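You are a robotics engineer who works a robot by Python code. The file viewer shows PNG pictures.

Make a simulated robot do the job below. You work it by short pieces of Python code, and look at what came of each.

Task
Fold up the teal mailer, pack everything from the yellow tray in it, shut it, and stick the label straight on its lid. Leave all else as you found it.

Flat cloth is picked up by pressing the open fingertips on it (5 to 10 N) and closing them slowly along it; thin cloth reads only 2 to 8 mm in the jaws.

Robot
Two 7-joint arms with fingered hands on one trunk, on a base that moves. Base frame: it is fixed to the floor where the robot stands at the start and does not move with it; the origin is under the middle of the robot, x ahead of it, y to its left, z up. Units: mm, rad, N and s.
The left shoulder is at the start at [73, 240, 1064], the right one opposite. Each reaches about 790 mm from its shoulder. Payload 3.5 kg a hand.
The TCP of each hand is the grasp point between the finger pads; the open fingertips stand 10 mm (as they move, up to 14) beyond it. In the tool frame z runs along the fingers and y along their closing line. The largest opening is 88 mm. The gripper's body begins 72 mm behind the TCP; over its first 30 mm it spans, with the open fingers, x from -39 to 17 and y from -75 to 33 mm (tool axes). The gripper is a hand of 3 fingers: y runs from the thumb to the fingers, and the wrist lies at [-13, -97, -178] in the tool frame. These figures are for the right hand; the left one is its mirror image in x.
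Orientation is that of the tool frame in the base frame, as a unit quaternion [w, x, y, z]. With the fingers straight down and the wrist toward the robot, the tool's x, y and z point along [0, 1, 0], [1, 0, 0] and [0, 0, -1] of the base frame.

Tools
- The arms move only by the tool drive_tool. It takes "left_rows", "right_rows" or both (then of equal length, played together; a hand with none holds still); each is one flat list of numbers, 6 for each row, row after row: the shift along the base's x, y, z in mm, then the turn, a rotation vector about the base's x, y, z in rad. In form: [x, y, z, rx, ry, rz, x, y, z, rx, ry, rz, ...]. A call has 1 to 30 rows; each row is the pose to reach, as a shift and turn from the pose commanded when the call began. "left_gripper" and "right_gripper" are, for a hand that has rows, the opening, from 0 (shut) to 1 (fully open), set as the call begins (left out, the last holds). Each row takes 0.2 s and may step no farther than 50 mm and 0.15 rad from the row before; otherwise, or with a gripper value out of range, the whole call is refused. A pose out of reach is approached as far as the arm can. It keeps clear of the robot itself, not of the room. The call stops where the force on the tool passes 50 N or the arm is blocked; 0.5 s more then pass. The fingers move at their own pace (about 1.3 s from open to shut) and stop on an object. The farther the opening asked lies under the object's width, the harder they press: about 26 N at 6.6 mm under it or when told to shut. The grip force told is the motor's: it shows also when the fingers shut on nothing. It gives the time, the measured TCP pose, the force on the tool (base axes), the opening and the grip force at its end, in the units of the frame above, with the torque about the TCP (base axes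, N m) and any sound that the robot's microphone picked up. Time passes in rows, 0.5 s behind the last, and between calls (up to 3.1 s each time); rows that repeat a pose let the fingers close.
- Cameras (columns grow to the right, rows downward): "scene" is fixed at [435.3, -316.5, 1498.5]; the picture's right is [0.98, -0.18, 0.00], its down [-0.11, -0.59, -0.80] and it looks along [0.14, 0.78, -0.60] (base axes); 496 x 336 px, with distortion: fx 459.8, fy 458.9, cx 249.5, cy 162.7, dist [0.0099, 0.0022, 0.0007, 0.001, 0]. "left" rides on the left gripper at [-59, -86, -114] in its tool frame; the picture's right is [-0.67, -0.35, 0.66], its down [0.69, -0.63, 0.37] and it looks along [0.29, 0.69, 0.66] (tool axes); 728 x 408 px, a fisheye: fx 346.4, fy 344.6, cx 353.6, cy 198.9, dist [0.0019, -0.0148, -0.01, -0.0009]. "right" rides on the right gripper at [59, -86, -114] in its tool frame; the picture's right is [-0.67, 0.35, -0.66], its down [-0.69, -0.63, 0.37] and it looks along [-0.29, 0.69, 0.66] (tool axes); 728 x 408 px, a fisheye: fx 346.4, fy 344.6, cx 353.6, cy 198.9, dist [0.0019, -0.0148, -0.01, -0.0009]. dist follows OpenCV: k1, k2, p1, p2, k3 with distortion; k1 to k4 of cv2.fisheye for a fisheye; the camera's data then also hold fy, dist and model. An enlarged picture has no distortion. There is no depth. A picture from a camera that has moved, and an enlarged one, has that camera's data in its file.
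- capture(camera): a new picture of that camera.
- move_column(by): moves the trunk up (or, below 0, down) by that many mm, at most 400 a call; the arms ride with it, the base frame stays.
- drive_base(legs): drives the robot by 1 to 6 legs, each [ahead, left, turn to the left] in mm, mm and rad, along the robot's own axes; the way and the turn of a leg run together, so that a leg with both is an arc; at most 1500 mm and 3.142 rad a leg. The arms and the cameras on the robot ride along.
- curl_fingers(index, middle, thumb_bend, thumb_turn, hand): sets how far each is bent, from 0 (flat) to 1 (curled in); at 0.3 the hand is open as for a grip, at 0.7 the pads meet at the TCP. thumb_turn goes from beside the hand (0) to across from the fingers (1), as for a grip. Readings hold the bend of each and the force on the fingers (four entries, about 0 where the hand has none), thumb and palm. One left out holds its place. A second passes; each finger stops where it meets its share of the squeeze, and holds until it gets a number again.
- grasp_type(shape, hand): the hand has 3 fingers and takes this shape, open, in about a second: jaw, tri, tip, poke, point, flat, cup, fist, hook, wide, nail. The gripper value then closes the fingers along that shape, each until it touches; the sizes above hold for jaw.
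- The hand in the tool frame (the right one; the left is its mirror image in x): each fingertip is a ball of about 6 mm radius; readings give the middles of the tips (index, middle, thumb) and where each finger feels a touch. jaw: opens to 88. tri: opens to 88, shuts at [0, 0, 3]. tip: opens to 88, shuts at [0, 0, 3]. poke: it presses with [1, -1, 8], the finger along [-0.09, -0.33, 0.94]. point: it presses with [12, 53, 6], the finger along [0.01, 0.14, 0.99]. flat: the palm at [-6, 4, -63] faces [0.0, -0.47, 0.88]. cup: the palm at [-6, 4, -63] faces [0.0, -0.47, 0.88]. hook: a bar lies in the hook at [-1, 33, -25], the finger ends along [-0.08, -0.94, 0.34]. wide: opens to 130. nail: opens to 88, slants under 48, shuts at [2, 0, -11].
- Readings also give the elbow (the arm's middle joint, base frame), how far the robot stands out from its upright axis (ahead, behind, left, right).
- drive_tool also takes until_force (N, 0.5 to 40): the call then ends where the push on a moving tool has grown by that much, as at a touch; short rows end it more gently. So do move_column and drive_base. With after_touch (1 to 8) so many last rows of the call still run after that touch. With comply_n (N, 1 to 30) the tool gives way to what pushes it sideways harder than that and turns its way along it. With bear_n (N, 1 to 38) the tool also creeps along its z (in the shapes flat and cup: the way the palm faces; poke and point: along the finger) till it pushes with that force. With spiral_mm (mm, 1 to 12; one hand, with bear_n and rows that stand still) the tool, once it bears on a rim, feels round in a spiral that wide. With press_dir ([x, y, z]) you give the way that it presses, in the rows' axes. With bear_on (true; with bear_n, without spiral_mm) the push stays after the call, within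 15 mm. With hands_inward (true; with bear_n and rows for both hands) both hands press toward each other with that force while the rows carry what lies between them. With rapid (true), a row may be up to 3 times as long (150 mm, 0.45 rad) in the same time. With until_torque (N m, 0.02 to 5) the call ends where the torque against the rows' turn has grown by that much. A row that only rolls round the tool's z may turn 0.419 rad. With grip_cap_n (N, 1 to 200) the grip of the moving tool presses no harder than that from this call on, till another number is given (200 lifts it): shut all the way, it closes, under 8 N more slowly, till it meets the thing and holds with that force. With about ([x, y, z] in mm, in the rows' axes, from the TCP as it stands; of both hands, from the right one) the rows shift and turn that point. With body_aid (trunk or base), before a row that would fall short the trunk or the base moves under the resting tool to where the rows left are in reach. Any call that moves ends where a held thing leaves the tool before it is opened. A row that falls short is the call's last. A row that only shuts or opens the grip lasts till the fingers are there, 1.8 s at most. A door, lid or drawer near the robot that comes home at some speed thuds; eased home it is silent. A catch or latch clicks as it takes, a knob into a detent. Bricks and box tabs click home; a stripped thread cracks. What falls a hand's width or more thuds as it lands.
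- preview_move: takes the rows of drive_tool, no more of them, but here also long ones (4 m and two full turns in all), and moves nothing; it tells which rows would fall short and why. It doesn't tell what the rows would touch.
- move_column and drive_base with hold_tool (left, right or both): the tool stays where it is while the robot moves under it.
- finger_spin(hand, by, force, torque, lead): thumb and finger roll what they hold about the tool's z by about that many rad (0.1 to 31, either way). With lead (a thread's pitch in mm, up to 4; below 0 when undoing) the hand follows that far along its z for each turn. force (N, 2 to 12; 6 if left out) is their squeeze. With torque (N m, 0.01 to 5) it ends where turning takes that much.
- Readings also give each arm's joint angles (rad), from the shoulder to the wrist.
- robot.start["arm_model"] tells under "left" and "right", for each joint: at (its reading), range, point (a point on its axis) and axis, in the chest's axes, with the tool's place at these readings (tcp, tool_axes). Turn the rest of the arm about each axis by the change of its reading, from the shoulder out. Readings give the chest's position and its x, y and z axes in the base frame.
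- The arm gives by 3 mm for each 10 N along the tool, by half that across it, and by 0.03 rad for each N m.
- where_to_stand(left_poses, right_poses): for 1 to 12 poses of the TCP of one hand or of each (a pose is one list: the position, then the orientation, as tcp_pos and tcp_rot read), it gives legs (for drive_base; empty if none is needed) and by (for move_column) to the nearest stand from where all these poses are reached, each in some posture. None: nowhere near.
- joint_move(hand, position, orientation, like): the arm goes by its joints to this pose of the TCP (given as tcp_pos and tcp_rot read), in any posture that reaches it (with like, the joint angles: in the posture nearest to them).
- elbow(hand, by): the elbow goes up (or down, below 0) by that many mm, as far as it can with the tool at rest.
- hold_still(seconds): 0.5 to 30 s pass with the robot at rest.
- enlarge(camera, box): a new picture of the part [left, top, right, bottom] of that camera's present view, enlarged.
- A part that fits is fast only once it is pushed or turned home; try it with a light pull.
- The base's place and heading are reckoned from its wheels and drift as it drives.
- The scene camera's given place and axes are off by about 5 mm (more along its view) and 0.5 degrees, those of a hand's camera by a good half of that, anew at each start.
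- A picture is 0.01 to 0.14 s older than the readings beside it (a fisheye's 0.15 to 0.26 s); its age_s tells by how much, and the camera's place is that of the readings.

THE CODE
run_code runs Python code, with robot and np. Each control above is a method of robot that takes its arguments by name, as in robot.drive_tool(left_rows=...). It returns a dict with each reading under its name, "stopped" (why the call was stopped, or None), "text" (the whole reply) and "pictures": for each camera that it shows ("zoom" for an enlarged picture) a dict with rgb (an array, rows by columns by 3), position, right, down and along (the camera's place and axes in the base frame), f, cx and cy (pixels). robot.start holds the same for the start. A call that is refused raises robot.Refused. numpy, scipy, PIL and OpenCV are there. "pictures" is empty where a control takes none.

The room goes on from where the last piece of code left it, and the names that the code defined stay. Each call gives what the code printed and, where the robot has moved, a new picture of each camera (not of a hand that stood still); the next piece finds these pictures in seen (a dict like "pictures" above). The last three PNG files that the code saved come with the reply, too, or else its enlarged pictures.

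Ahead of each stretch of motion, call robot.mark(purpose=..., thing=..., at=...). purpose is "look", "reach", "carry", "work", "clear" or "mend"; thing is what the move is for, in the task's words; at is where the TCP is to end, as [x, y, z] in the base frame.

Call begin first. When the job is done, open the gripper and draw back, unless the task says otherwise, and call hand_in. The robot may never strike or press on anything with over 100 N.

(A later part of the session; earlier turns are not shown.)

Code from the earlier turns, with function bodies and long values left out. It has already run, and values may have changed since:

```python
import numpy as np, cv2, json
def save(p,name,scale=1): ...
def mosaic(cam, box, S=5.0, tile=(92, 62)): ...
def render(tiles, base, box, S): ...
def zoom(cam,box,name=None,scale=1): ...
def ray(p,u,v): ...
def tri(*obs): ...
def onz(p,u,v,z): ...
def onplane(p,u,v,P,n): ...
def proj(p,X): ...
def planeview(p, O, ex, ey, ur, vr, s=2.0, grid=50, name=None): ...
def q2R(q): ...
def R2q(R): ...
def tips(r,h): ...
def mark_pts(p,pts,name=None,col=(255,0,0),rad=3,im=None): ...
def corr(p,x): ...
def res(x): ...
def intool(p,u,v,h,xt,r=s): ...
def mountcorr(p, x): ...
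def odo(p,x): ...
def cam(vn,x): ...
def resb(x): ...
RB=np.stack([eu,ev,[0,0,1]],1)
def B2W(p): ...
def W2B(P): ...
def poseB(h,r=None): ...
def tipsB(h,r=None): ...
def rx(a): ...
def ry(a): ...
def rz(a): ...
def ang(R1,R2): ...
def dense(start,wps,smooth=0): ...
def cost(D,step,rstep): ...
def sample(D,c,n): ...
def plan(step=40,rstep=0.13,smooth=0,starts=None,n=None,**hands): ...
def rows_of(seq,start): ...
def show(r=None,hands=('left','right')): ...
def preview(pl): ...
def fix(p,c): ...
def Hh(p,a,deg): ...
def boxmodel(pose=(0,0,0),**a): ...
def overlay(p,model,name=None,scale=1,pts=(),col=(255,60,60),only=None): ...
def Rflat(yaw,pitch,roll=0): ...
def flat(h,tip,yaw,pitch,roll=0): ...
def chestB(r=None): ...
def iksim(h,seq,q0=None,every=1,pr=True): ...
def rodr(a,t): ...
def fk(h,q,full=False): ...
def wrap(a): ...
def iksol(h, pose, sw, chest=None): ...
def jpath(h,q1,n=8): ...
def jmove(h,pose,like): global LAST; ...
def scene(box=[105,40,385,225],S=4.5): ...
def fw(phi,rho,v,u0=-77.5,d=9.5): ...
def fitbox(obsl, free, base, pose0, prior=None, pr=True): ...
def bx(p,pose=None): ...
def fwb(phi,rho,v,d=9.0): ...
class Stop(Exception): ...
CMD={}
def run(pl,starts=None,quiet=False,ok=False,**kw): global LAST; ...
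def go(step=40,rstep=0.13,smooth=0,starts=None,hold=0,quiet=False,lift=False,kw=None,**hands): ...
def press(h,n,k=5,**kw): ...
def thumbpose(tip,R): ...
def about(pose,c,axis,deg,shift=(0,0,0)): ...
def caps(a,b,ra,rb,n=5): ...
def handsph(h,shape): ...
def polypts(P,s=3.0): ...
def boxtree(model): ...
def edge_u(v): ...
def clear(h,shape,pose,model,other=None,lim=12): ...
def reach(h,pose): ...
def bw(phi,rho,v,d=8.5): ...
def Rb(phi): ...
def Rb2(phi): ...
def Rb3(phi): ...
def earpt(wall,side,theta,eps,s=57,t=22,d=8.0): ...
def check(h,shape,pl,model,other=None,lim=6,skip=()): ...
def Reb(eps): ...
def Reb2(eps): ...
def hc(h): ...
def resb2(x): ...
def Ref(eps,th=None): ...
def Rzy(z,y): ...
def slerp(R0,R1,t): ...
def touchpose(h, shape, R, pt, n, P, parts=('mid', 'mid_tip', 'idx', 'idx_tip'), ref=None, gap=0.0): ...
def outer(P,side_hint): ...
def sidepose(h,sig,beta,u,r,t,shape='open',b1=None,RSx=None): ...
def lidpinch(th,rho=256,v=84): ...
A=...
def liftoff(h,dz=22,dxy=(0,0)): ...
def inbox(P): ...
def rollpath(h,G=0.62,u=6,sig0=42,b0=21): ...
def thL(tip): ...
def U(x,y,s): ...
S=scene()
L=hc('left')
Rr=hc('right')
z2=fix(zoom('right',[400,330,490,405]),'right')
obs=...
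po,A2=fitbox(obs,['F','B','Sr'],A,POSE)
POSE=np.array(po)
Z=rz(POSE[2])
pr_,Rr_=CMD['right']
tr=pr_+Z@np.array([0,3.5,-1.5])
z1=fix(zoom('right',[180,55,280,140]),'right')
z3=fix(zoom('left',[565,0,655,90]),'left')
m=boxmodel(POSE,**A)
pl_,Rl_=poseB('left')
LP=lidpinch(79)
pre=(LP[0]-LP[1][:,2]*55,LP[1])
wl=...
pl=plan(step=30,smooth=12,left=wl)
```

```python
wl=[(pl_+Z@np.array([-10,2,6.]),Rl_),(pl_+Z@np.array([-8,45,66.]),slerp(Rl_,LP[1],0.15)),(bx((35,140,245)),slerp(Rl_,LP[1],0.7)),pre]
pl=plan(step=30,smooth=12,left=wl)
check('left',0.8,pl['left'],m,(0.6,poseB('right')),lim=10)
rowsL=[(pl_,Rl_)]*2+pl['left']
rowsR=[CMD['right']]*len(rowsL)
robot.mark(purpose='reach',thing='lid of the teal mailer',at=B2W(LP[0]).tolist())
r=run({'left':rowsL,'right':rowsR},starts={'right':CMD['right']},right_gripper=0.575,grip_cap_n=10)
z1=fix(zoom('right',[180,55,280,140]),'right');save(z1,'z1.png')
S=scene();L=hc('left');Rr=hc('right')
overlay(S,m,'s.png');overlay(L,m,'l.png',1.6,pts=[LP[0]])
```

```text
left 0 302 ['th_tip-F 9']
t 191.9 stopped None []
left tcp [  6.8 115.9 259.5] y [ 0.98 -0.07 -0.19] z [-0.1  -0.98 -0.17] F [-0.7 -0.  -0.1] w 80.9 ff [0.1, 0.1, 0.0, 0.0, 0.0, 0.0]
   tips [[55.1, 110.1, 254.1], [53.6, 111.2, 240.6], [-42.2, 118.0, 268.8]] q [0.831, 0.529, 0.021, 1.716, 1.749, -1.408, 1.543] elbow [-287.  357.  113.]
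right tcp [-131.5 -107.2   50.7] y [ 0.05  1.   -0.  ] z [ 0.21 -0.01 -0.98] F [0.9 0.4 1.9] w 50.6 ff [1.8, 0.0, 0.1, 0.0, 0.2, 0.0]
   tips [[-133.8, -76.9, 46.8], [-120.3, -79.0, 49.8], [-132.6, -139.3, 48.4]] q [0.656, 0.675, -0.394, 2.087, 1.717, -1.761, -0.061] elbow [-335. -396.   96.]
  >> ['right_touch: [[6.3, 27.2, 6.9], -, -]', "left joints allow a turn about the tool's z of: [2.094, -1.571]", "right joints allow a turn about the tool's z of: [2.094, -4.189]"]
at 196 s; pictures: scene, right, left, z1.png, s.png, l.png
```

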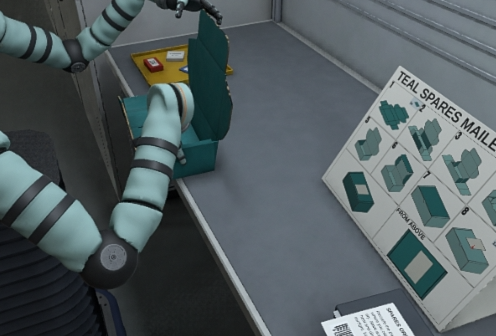

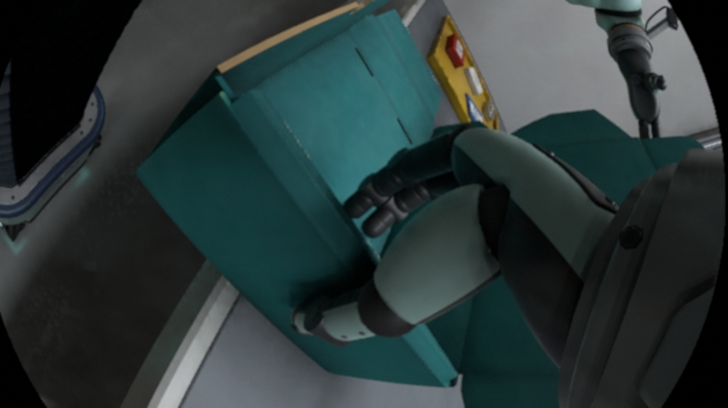

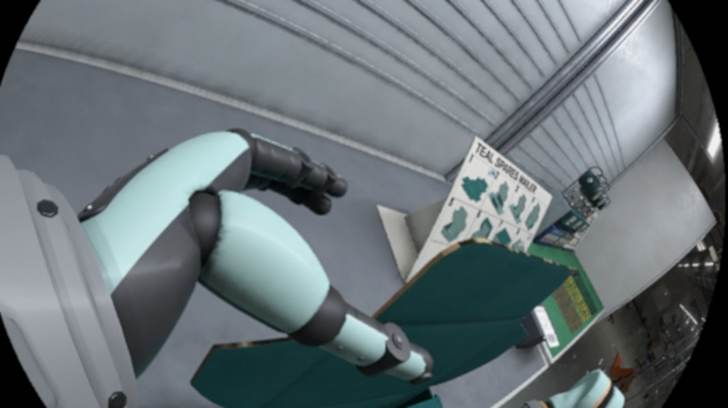

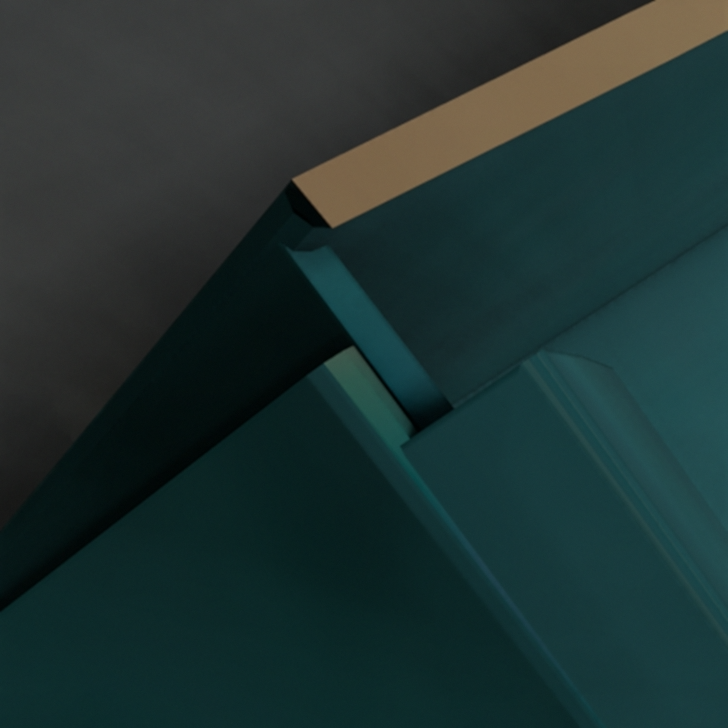

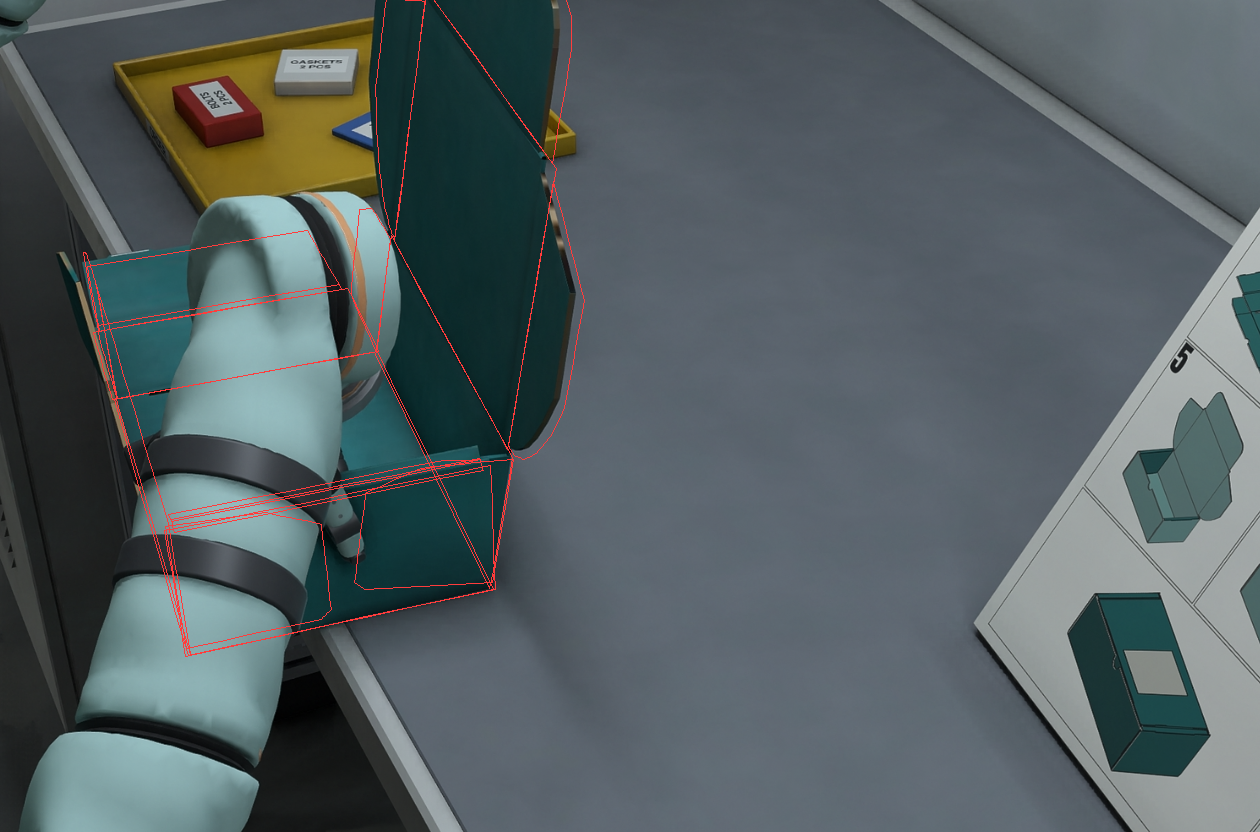

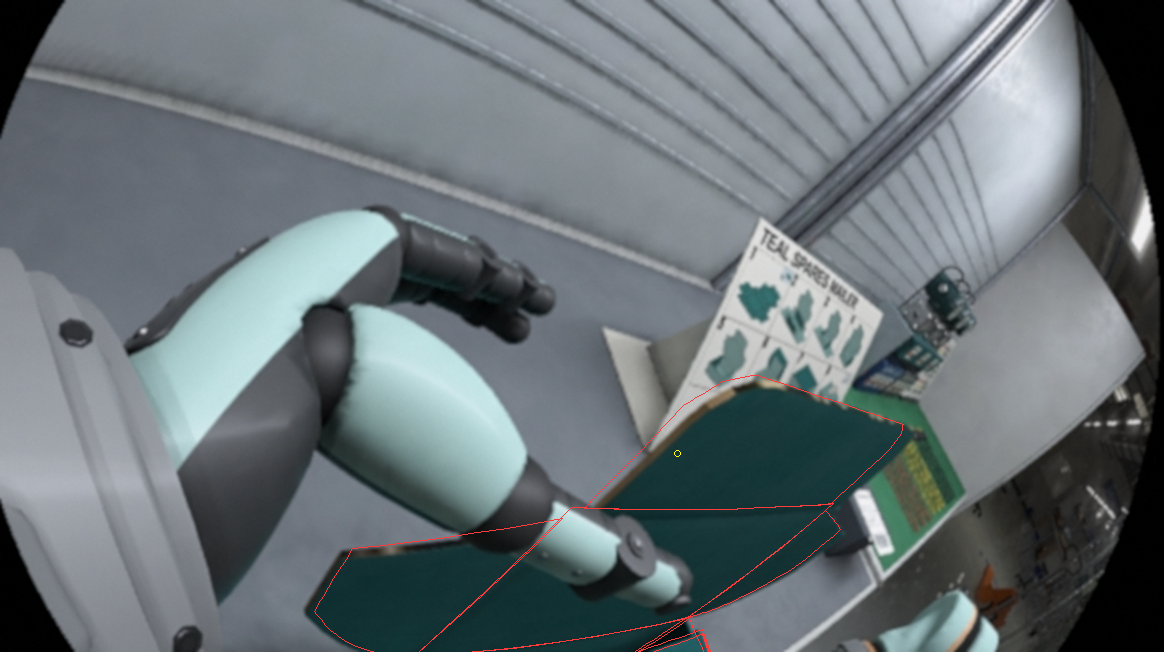

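```python
z2=fix(zoom('right',[400,330,490,405]),'right');save(z2,'z2.png')
obs=[(S,'Sr',1,494,587),(S,'B',3,510,452),(S,'L',3,541,156),(S,'EFl',4,62,254),
     (Rr,'Sr',0,138,172),(Rr,'Sr',1,330,370),(z1,'Sr',3,335,358),(z1,'F',3,312,203),
     (L,'T',6,*U(903,425,1.6)),(L,'Dl',6,*U(349,549,1.6)),(L,'Dl',5,*U(305,610,1.6))]
po,A2=fitbox(obs,['F','B','Sr','Dl'],A,POSE)
m=boxmodel(po,**A2)
overlay(S,m,'s.png');overlay(Rr,m,'r.png',1.6)
```

```text
pose [-131.9  -10.7   -3.4] {'F': 84.0, 'B': 79.8, 'L': -0.1, 'EFr': 90.0, 'Dr': 3.3, 'Dl': -3.0, 'EBr': 90.0, 'EBl': -1.0, 'Sr': 87.2, 'Ir': 126.0, 'I1r': 63.0} res [-2. -2. -3.  1.  5.  9.  5.  0.  3. -6. -2. -7.  0.  1. -1.  1.  1.  8. -6.  0. -1.  0.]
at 198 s; pictures: z2.png, s.png, r.png
```

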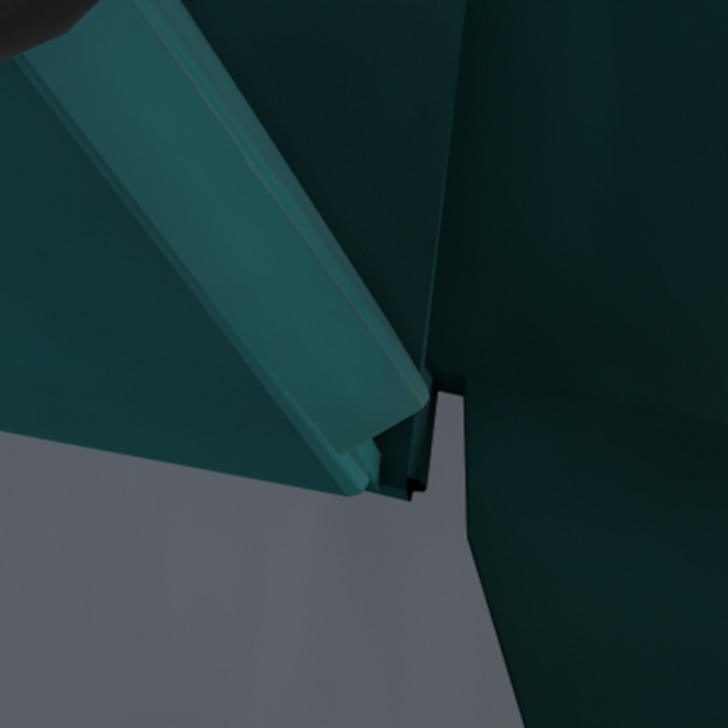

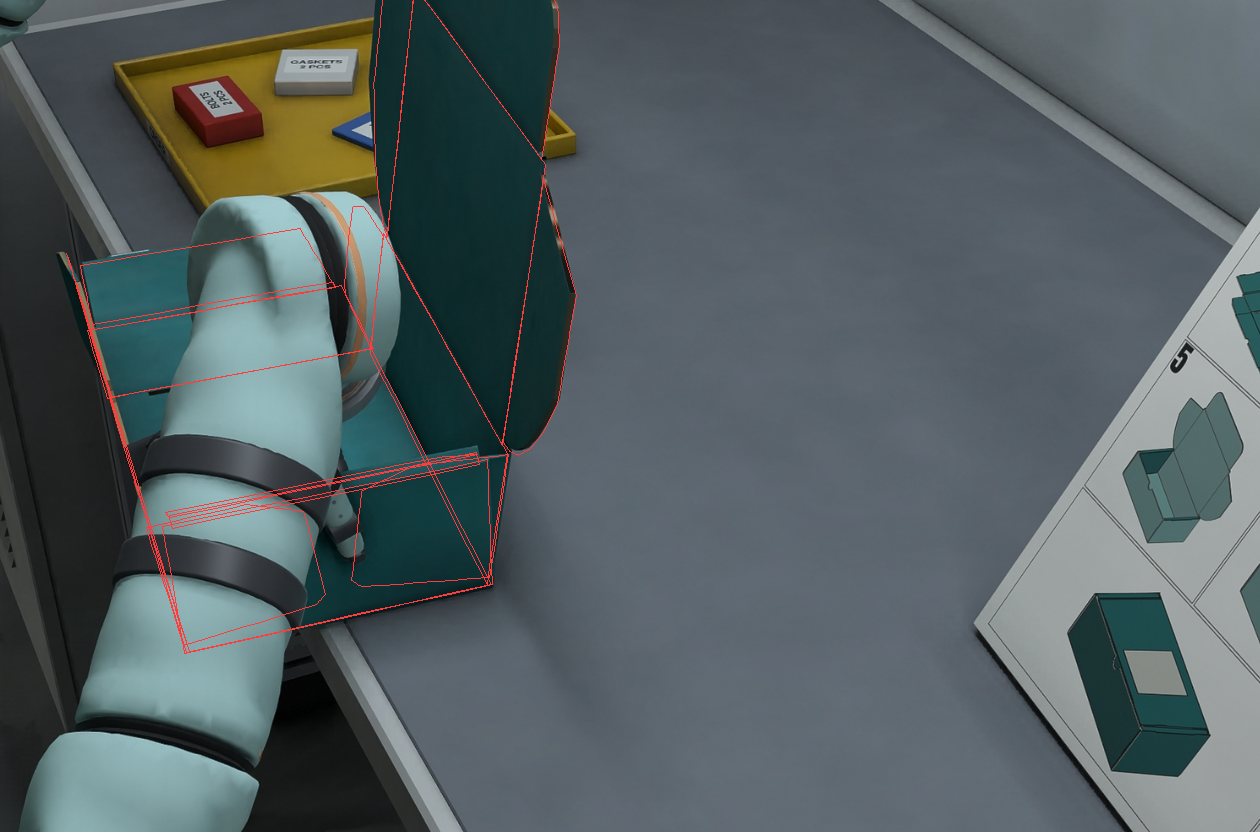

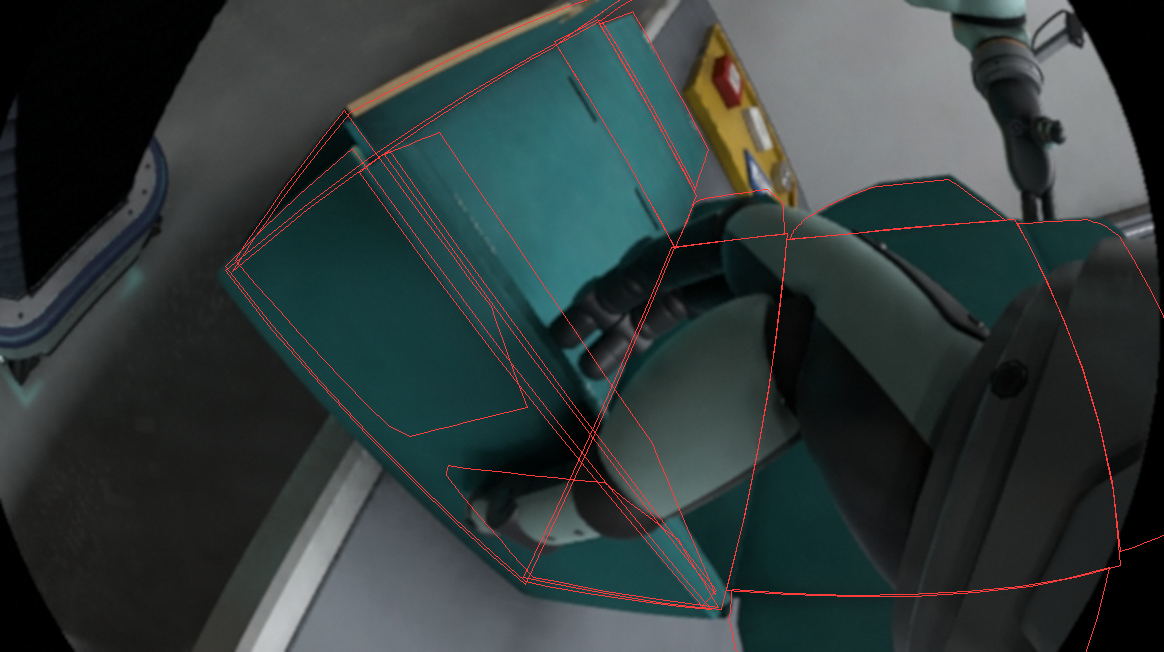

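```python
POSE=np.array(po);A.update(A2);Z=rz(POSE[2])
LP=lidpinch(79.8)
robot.mark(purpose='reach',thing='lid of the teal mailer',at=B2W(LP[0]).tolist())
r=go(step=18,kw=dict(left_gripper=0.4),left=[LP],quiet=True)
r=run({'left':[LP]},starts={'left':LP},left_gripper=0.0,grip_cap_n=12)
c=bx((77,0,-1.5));ax=Z@np.array([0,-1,0.])
arc=[about(LP,c,ax,d) for d in(2,4,6,7.5,8.5)]
robot.mark(purpose='work',thing='back wall of the teal mailer',at=B2W(arc[-1][0]).tolist())
r=run({'left':arc+[arc[-1]]},starts={'left':LP})
show(hands=['right'])
S=scene();Rr=hc('right');m=boxmodel(POSE,**dict(A,B=88.3,Ir=135,I1r=67))
overlay(S,m,'s.png');overlay(Rr,m,'r.png',1.6)
```

```text
t 201.8 stopped None [('left_mean force', [-0.04, 0.06, -0.07]), ('right_mean force', [-0.21, 0.55, 1.45])]
left tcp [ -7.3  64.6 250.6] y [ 0.98 -0.06 -0.18] z [-0.09 -0.98 -0.18] F [ 0.  -0.3  0.6] w 2.7 ff [3.9, 3.3, 0.0, 0.0, 7.1, 0.1]
   tips [[-4.0, 62.2, 253.8], [-4.9, 63.5, 241.0], [-15.4, 63.2, 252.0]] q [0.817, 0.457, -0.066, 1.805, 1.585, -1.34, 1.618] elbow [-290.  341.  102.]
  >> ['left_mean force: [-0.04, 0.06, -0.07]', 'left_touch: [[-5.0, -1.7, 3.1], [8.7, -0.2, 2.7], [0.0, -4.6, 2.5]]', 'right_mean force: [-0.21, 0.55, 1.45]', 'right_touch: [[5.4, 26.8, 7.3], -, -]', "left joints allow a turn about the tool's z of: [2.094, -1.745]"]
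t 203.3 stopped None []
left tcp [-44.9  69.1 254.5] y [ 1.   -0.06 -0.03] z [-0.07 -0.98 -0.18] F [ 0.5 -0.   0.3] w 2.1 ff [5.3, 4.3, 0.0, 0.0, 9.2, 0.1]
   tips [[-41.7, 66.2, 257.7], [-41.2, 67.9, 245.4], [-53.2, 67.7, 254.7]] q [0.707, 0.431, -0.024, 1.979, 1.538, -1.299, 1.534] elbow [-314.  338.   75.]
  >> ['left_touch: [[-4.3, -1.5, 2.0], [9.4, -0.4, 2.8], [-0.4, -4.5, 1.2]]', 'right_touch: [[6.0, 26.5, 6.5], -, [0.2, -26.7, 3.5]]', "left joints allow a turn about the tool's z of: [2.094, -1.745]"]
t 203.3 stopped None []
right tcp [-131.4 -107.7   50.5] y [ 0.05  1.   -0.  ] z [ 0.21 -0.01 -0.98] F [-0.7 -0.7  0.9] w 50.3 ff [1.0, 0.0, 0.0, 0.0, 0.8, 0.1]
   tips [[-135.0, -78.2, 46.5], [-120.2, -79.4, 49.6], [-132.5, -139.8, 48.2]] q [0.656, 0.677, -0.394, 2.087, 1.717, -1.761, -0.061] elbow [-335. -396.   96.]
  >> ['left_touch: [[-4.3, -1.5, 2.0], [9.4, -0.4, 2.8], [-0.4, -4.5, 1.2]]', 'right_touch: [[6.0, 26.5, 6.5], -, [0.2, -26.7, 3.5]]', "left joints allow a turn about the tool's z of: [2.094, -1.745]"]
at 203 s; pictures: scene, left, s.png, r.png
```

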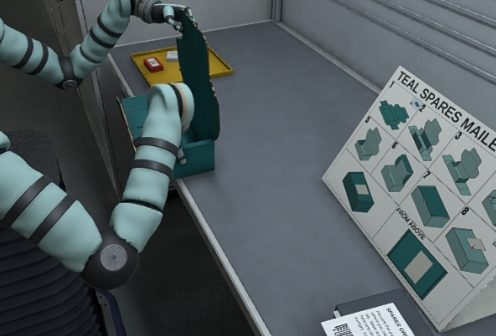

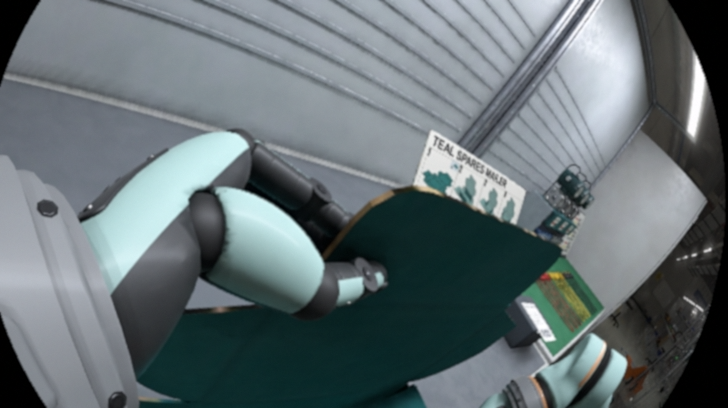

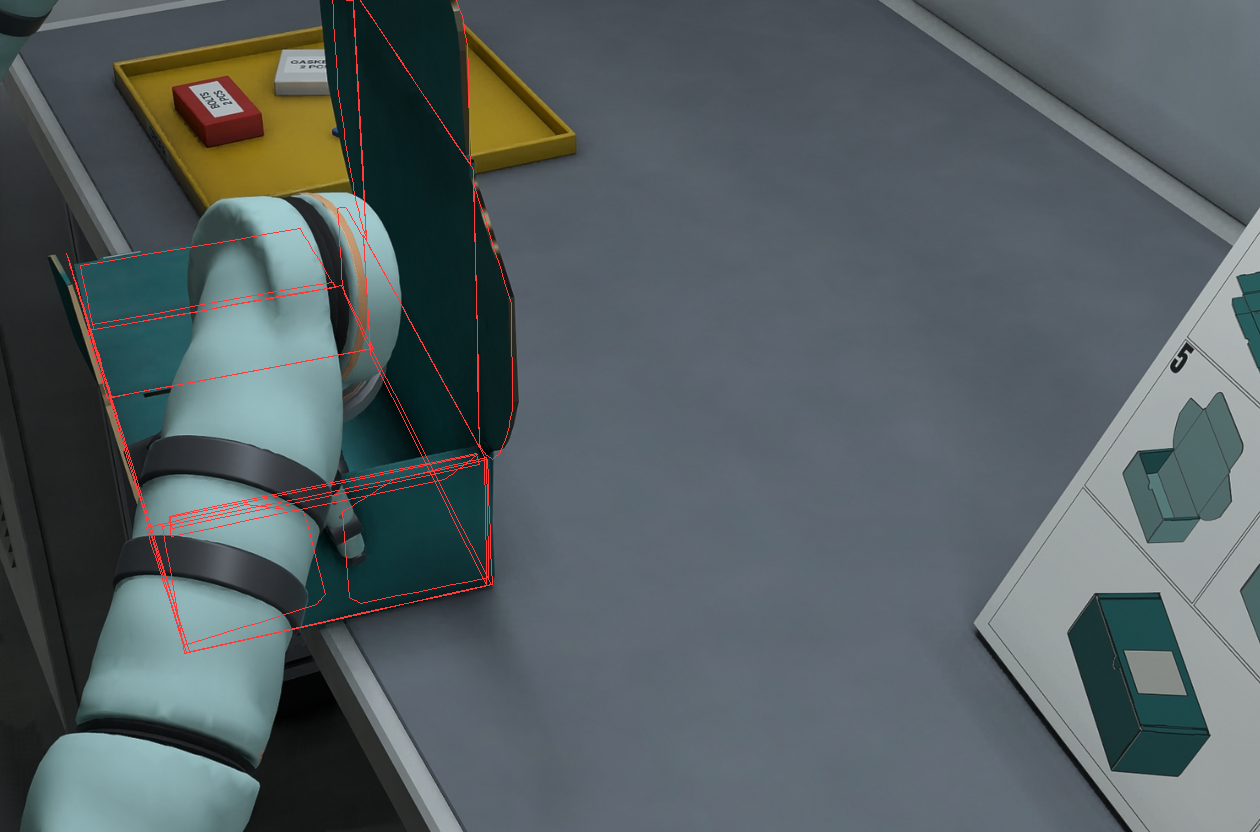

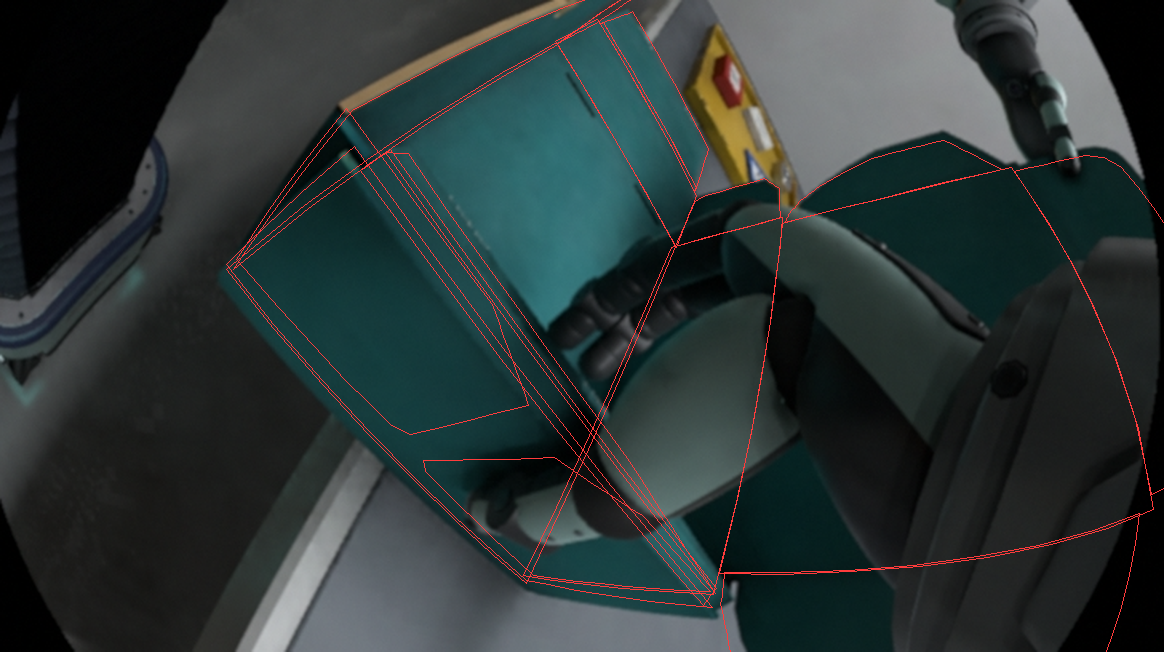

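```python
pr_,Rr_=CMD['right'];b0=inbox(pr_);print(b0,inbox(tipsB('right')).round(1))
def pinchstep(h,g,z,b0,g0,R,cap=12):
    sg=-1 if h=='right' else 1
    t=bx((b0[0],b0[1]+sg*42*(g0-g),z))
    r=run({h:[(t,R)]},starts={h:CMD[h]},quiet=True,grip_cap_n=cap,**{h+'_gripper':g})
    ff=r[h+'_finger forces'];F=np.array(r[h+'_wrist_force'])@RB
    print(g,'tcp',inbox(poseB(h)[0]).round(1),'w',r[h+'_gripper_width'],'ff',ff,'F',F.round(1),[l for l in r['text'].split('\n') if 'sound' in l or 'click' in l or 'heard' in l])
    return ff
robot.mark(purpose='work',thing='right inner wall of the teal mailer',at=B2W(bx((b0[0],-117,33))).tolist())
for g,z in((0.46,43),(0.34,37),(0.22,34)):
    ff=pinchstep('right',g,z,b0,0.575,Rr_)
    if sum(ff[:2])>6: break
S=scene();Rr=hc('right');save(S,'s.png');save(Rr,'r.png',1.6)
```

```text
[  5.316  -95.6198  51.7   ] [[   0.9  -67.5   46.5]
 [  15.8  -67.9   49.6]
 [   7.1 -128.9   48.2]]
0.46 tcp [   5.4 -101.2   41.3] w 42.0 ff [1.5, 0.0, 0.0, 0.1, 1.7, 0.0] F [ 0.1 -0.   2. ] []
0.34 tcp [   5.4 -106.8   36.4] w 26.9 ff [1.8, 0.0, 0.1, 0.0, 4.1, 0.0] F [-0.2 -2.3  0.7] []
0.22 tcp [   5.9 -112.3   31.7] w 18.9 ff [3.5, 0.6, 0.0, 0.0, 5.8, 0.0] F [-2.2 -0.5  2.1] []
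at 205 s; pictures: scene, right, s.png, r.png
```

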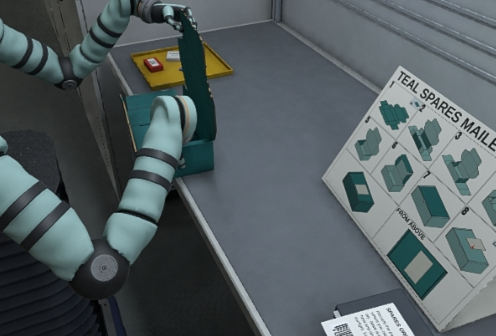

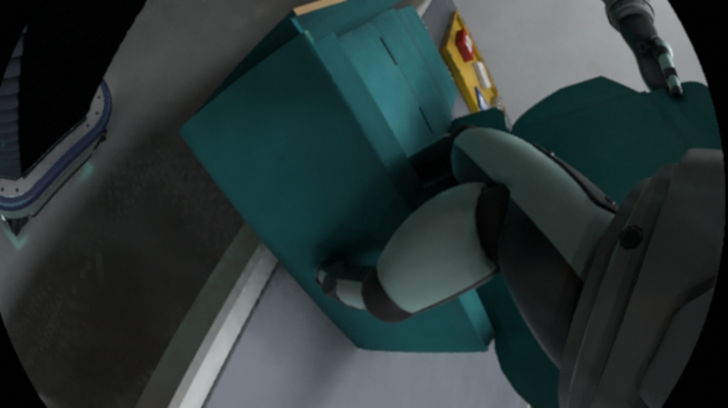

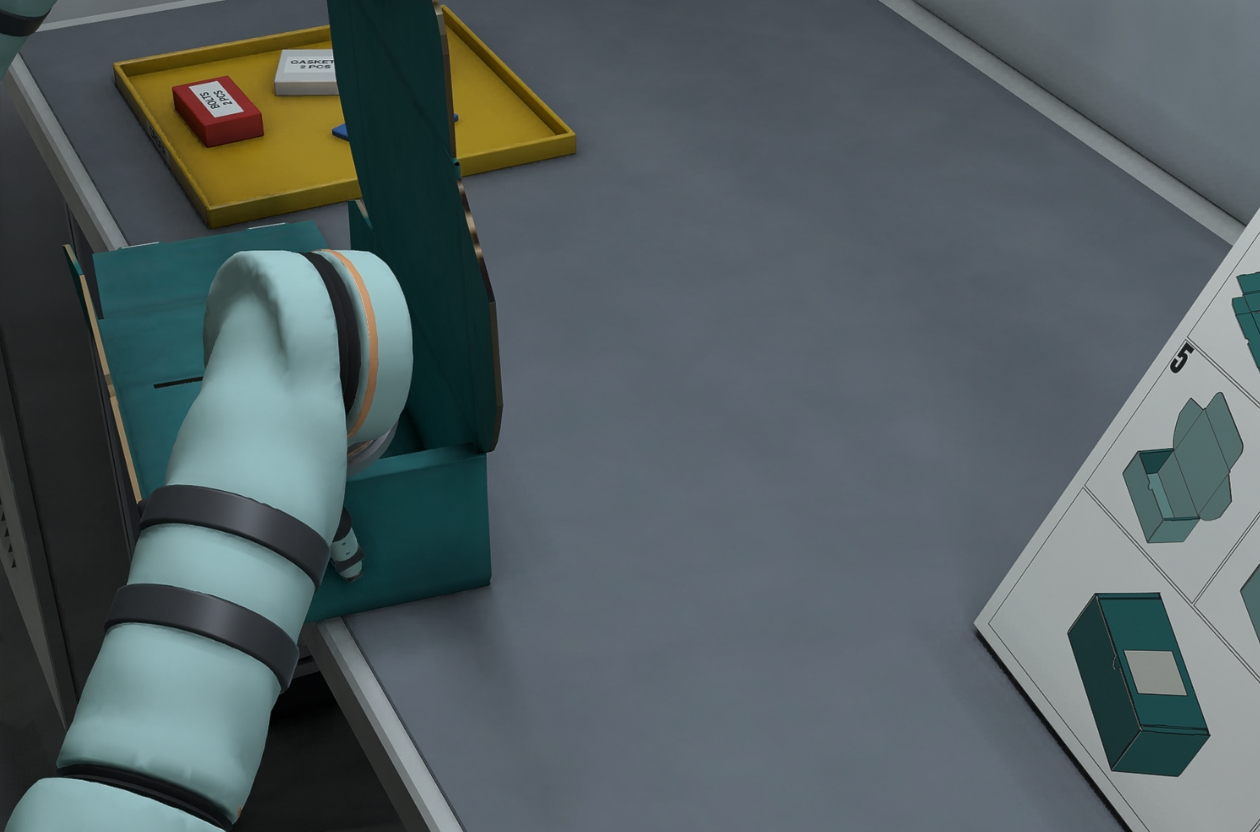

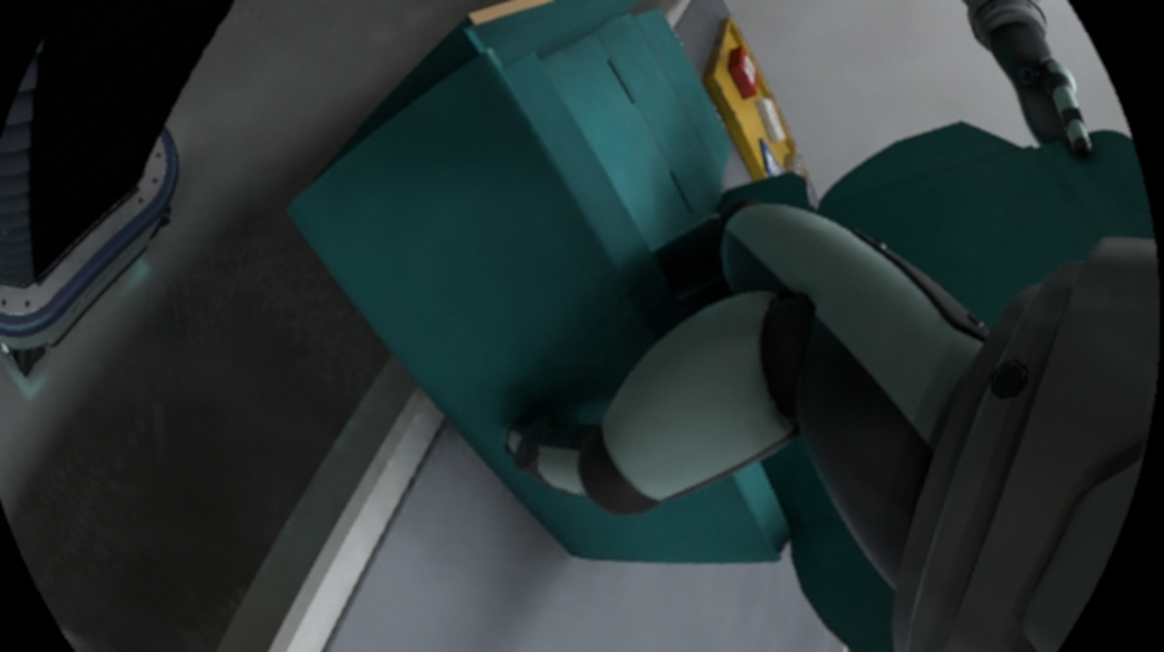

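```python
t=bx((b0[0],-115.5,31.5))
r=run({'right':[(t,Rr_)]*3},starts={'right':CMD['right']},grip_cap_n=16,right_gripper=0.0)
print(r['text'][-900:])
show(hands=['left'])
S=scene();Rr=hc('right');L=hc('left');save(S,'s.png');save(Rr,'r.png',1.6);save(L,'l.png',1.6)
```

```text
t 206.5 stopped None [('left_mean force', [0.0, 0.64, 0.34]), ('right_mean force', [-0.73, 1.12, 2.81])]
right tcp [-133.2 -127.    30.9] y [ 0.05  1.   -0.  ] z [ 0.21 -0.01 -0.98] F [-0.6  0.4  3.5] w 11.9 ff [8.2, 4.0, 0.0, 0.0, 11.0, 0.0]
   tips [[-137.8, -118.8, 28.3], [-123.4, -118.3, 30.6], [-133.3, -135.2, 29.9]] q [0.583, 0.695, -0.363, 2.073, 1.709, -1.726, -0.157] elbow [-354. -406.   87.]
  >> ['left_mean force: [0.0, 0.64, 0.34]', 'left_touch: [[-3.9, -1.5, 1.7], [10.5, -0.2, 3.5], [-0.1, -3.6, 2.1]]', 'right_mean force: [-0.73, 1.12, 2.81]', 'right_touch: [[4.5, 4.2, 1.8], [-8.9, 4.4, 1.9], [-0.8, -4.4, 0.6]]', "right joints allow a turn about the tool's z of: [2.094, -4.189]"]
486.9, 893.1]
right_tcp_rot: [0.105, -0.088, 0.991, 0.009]
right_wrist_force: [-0.7, 0.2, 3.5]
right_mean force: [-0.73, 1.12, 2.81]
right_ft_torque: [0.01, 0.0, -0.02]
right_gripper_width: 11.9
right_gripper_force: 15.9
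right_shape: jaw
right_bend: [0.7, 0.69, 0.65, 1.0]
right_finger forces: [8.2, 4.0, 0.0, 0.0, 11.0, 0.0]
right_fingertips: [[5.4, 7.9, 1.5], [-9.1, 9.2, 2.2], [-0.1, -8.2, 1.1]]
right_touch: [[4.5, 4.2, 1.8], [-8.9, 4.4, 1.9], [-0.8, -4.4, 0.6]]
right_joint angles: [0.583, 0.695, -0.363, 2.073, 1.709, -1.726, -0.157]
right_elbow: [280.7, 164.7, 949.1]
right joints allow a turn about the tool's z of: [2.094, -4.189]
trunk travel left (down, up): [-231.0, 224.0]
robot x, y, heading: [-21.2, 511.8, 0.225]
stands out: [562.0, 241.0, 404.0, 481.0]
chest position: [-6.5, 518.0, 1154.0]
chest axes: [[0.9648, 0.2253, -0.1356], [-0.2275, 0.9738, -0.0003], [0.132, 0.0312, 0.9908]]
t 206.5 stopped None [('left_mean force', [0.0, 0.64, 0.34]), ('right_mean force', [-0.73, 1.12, 2.81])]
left tcp [-45.3  69.5 254.6] y [ 1.   -0.06 -0.03] z [-0.07 -0.98 -0.18] F [0.3 0.5 0.4] w 0.8 ff [5.0, 5.3, 0.0, 0.0, 10.0, 0.1]
   tips [[-42.0, 66.6, 257.8], [-43.2, 68.1, 243.4], [-53.6, 68.1, 254.8]] q [0.707, 0.431, -0.024, 1.979, 1.538, -1.299, 1.534] elbow [-314.  338.   75.]
  >> ['left_mean force: [0.0, 0.64, 0.34]', 'left_touch: [[-3.9, -1.5, 1.7], [10.5, -0.2, 3.5], [-0.1, -3.6, 2.1]]', 'right_mean force: [-0.73, 1.12, 2.81]', 'right_touch: [[4.5, 4.2, 1.8], [-8.9, 4.4, 1.9], [-0.8, -4.4, 0.6]]', "right joints allow a turn about the tool's z of: [2.094, -4.189]"]
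at 207 s; pictures: scene, right, s.png, r.png, l.png
```

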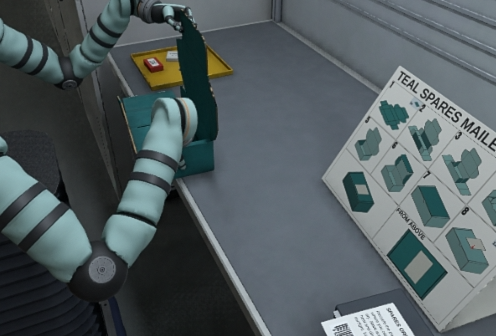

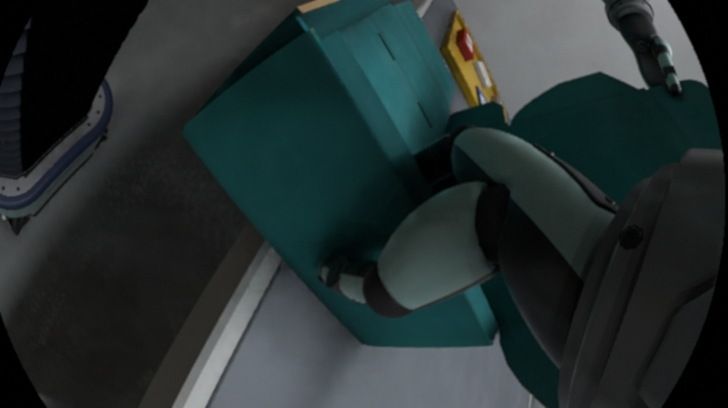

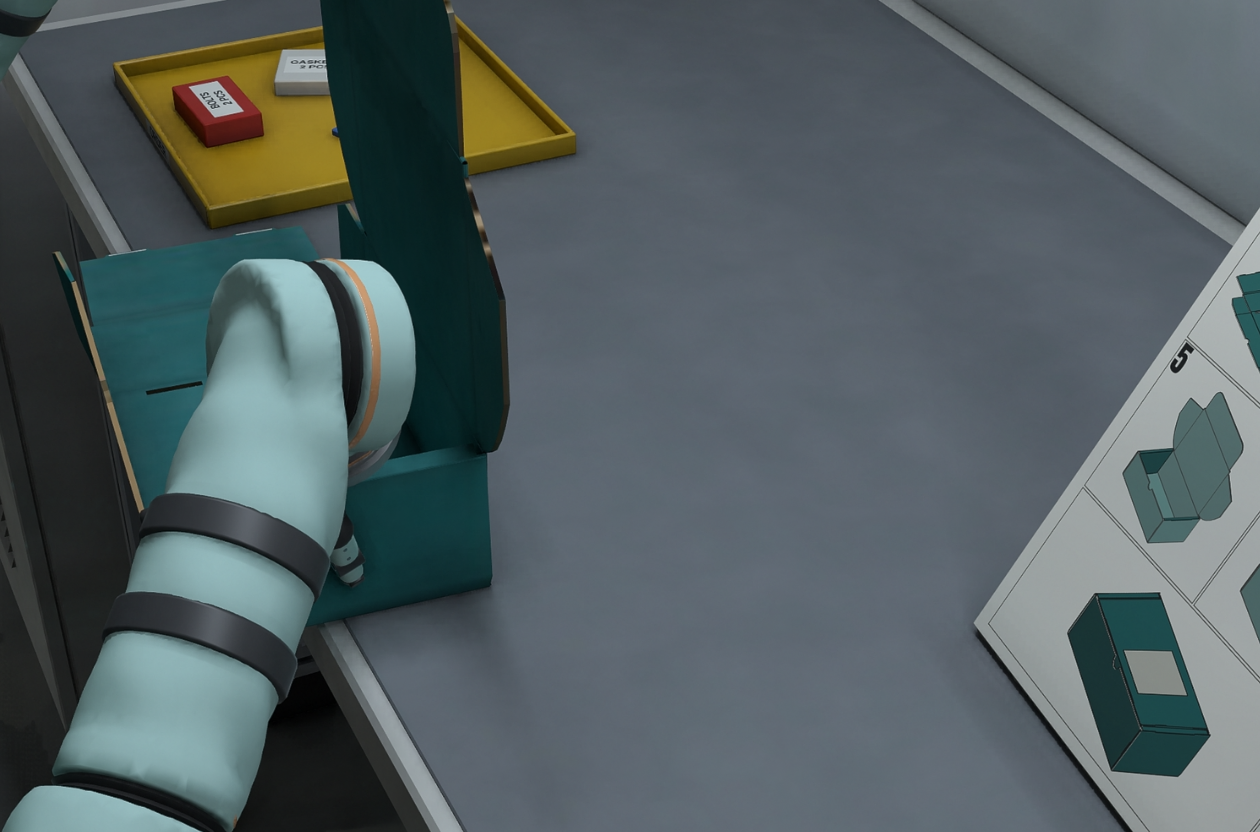

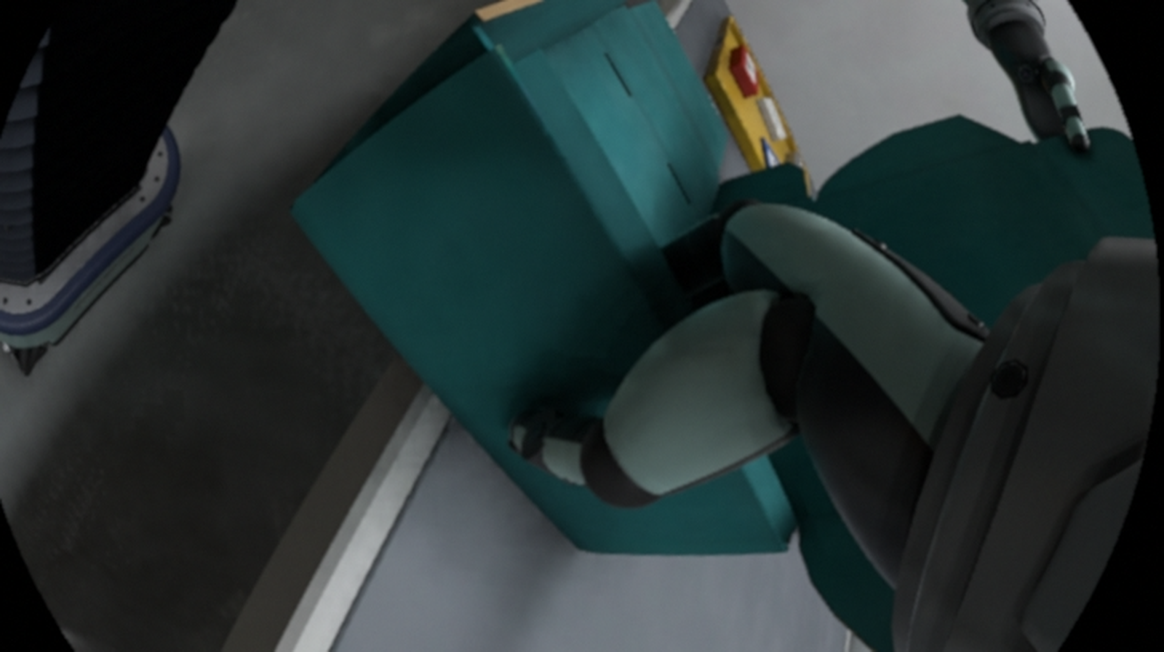

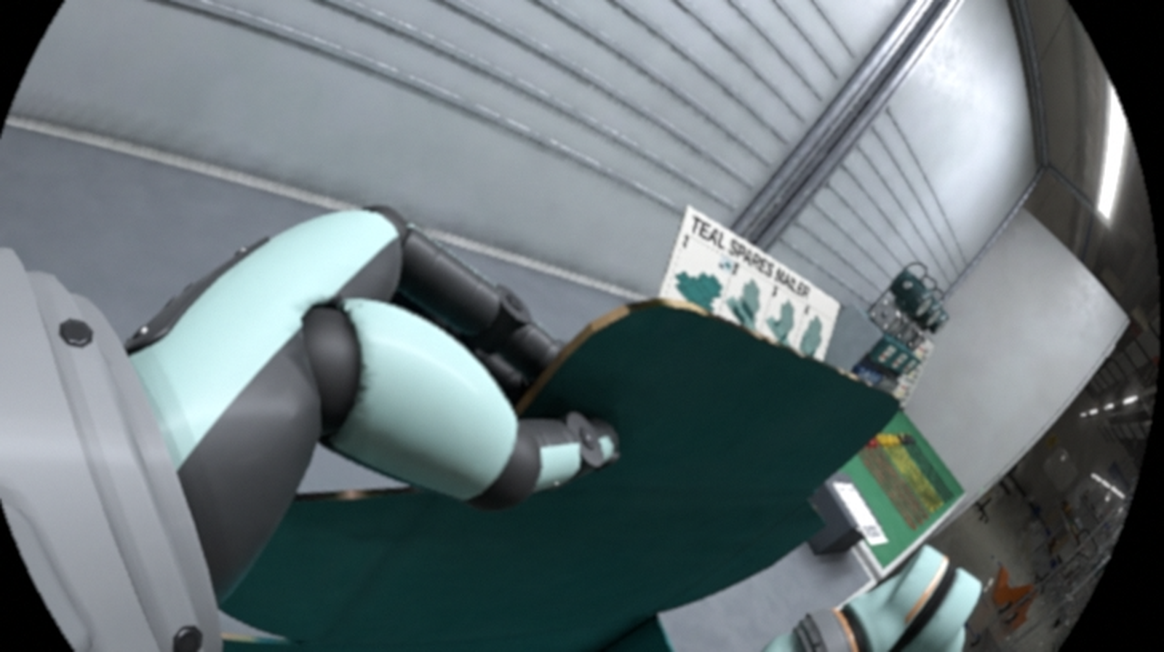

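```python
print(r['text'][:400])
z1=fix(zoom('right',[280,0,370,90]),'right');save(z1,'z1.png')
z2=fix(zoom('right',[440,280,520,360]),'right');save(z2,'z2.png')
z3=scene([165,115,245,175],9);save(z3,'z3.png')
```

```text
time_s: 206.5
left_tcp_pos: [473.5, 698.2, 1116.8]
left_tcp_rot: [0.48, 0.489, 0.593, -0.422]
left_wrist_force: [0.2, 0.6, 0.4]
left_mean force: [0.0, 0.64, 0.34]
left_ft_torque: [0.03, -0.07, -0.01]
left_gripper_width: 0.8
left_gripper_force: 12.4
left_shape: jaw
left_bend: [0.71, 0.71, 0.68, 1.0]
left_finger forces: [5.0, 5.3, 0.0, 0.0, 10.0, 0.1]
left_fingertips: [[-3.7, 3.3, 2.0], [10.7, 2.5,
at 207 s; pictures: z1.png, z2.png, z3.png
```

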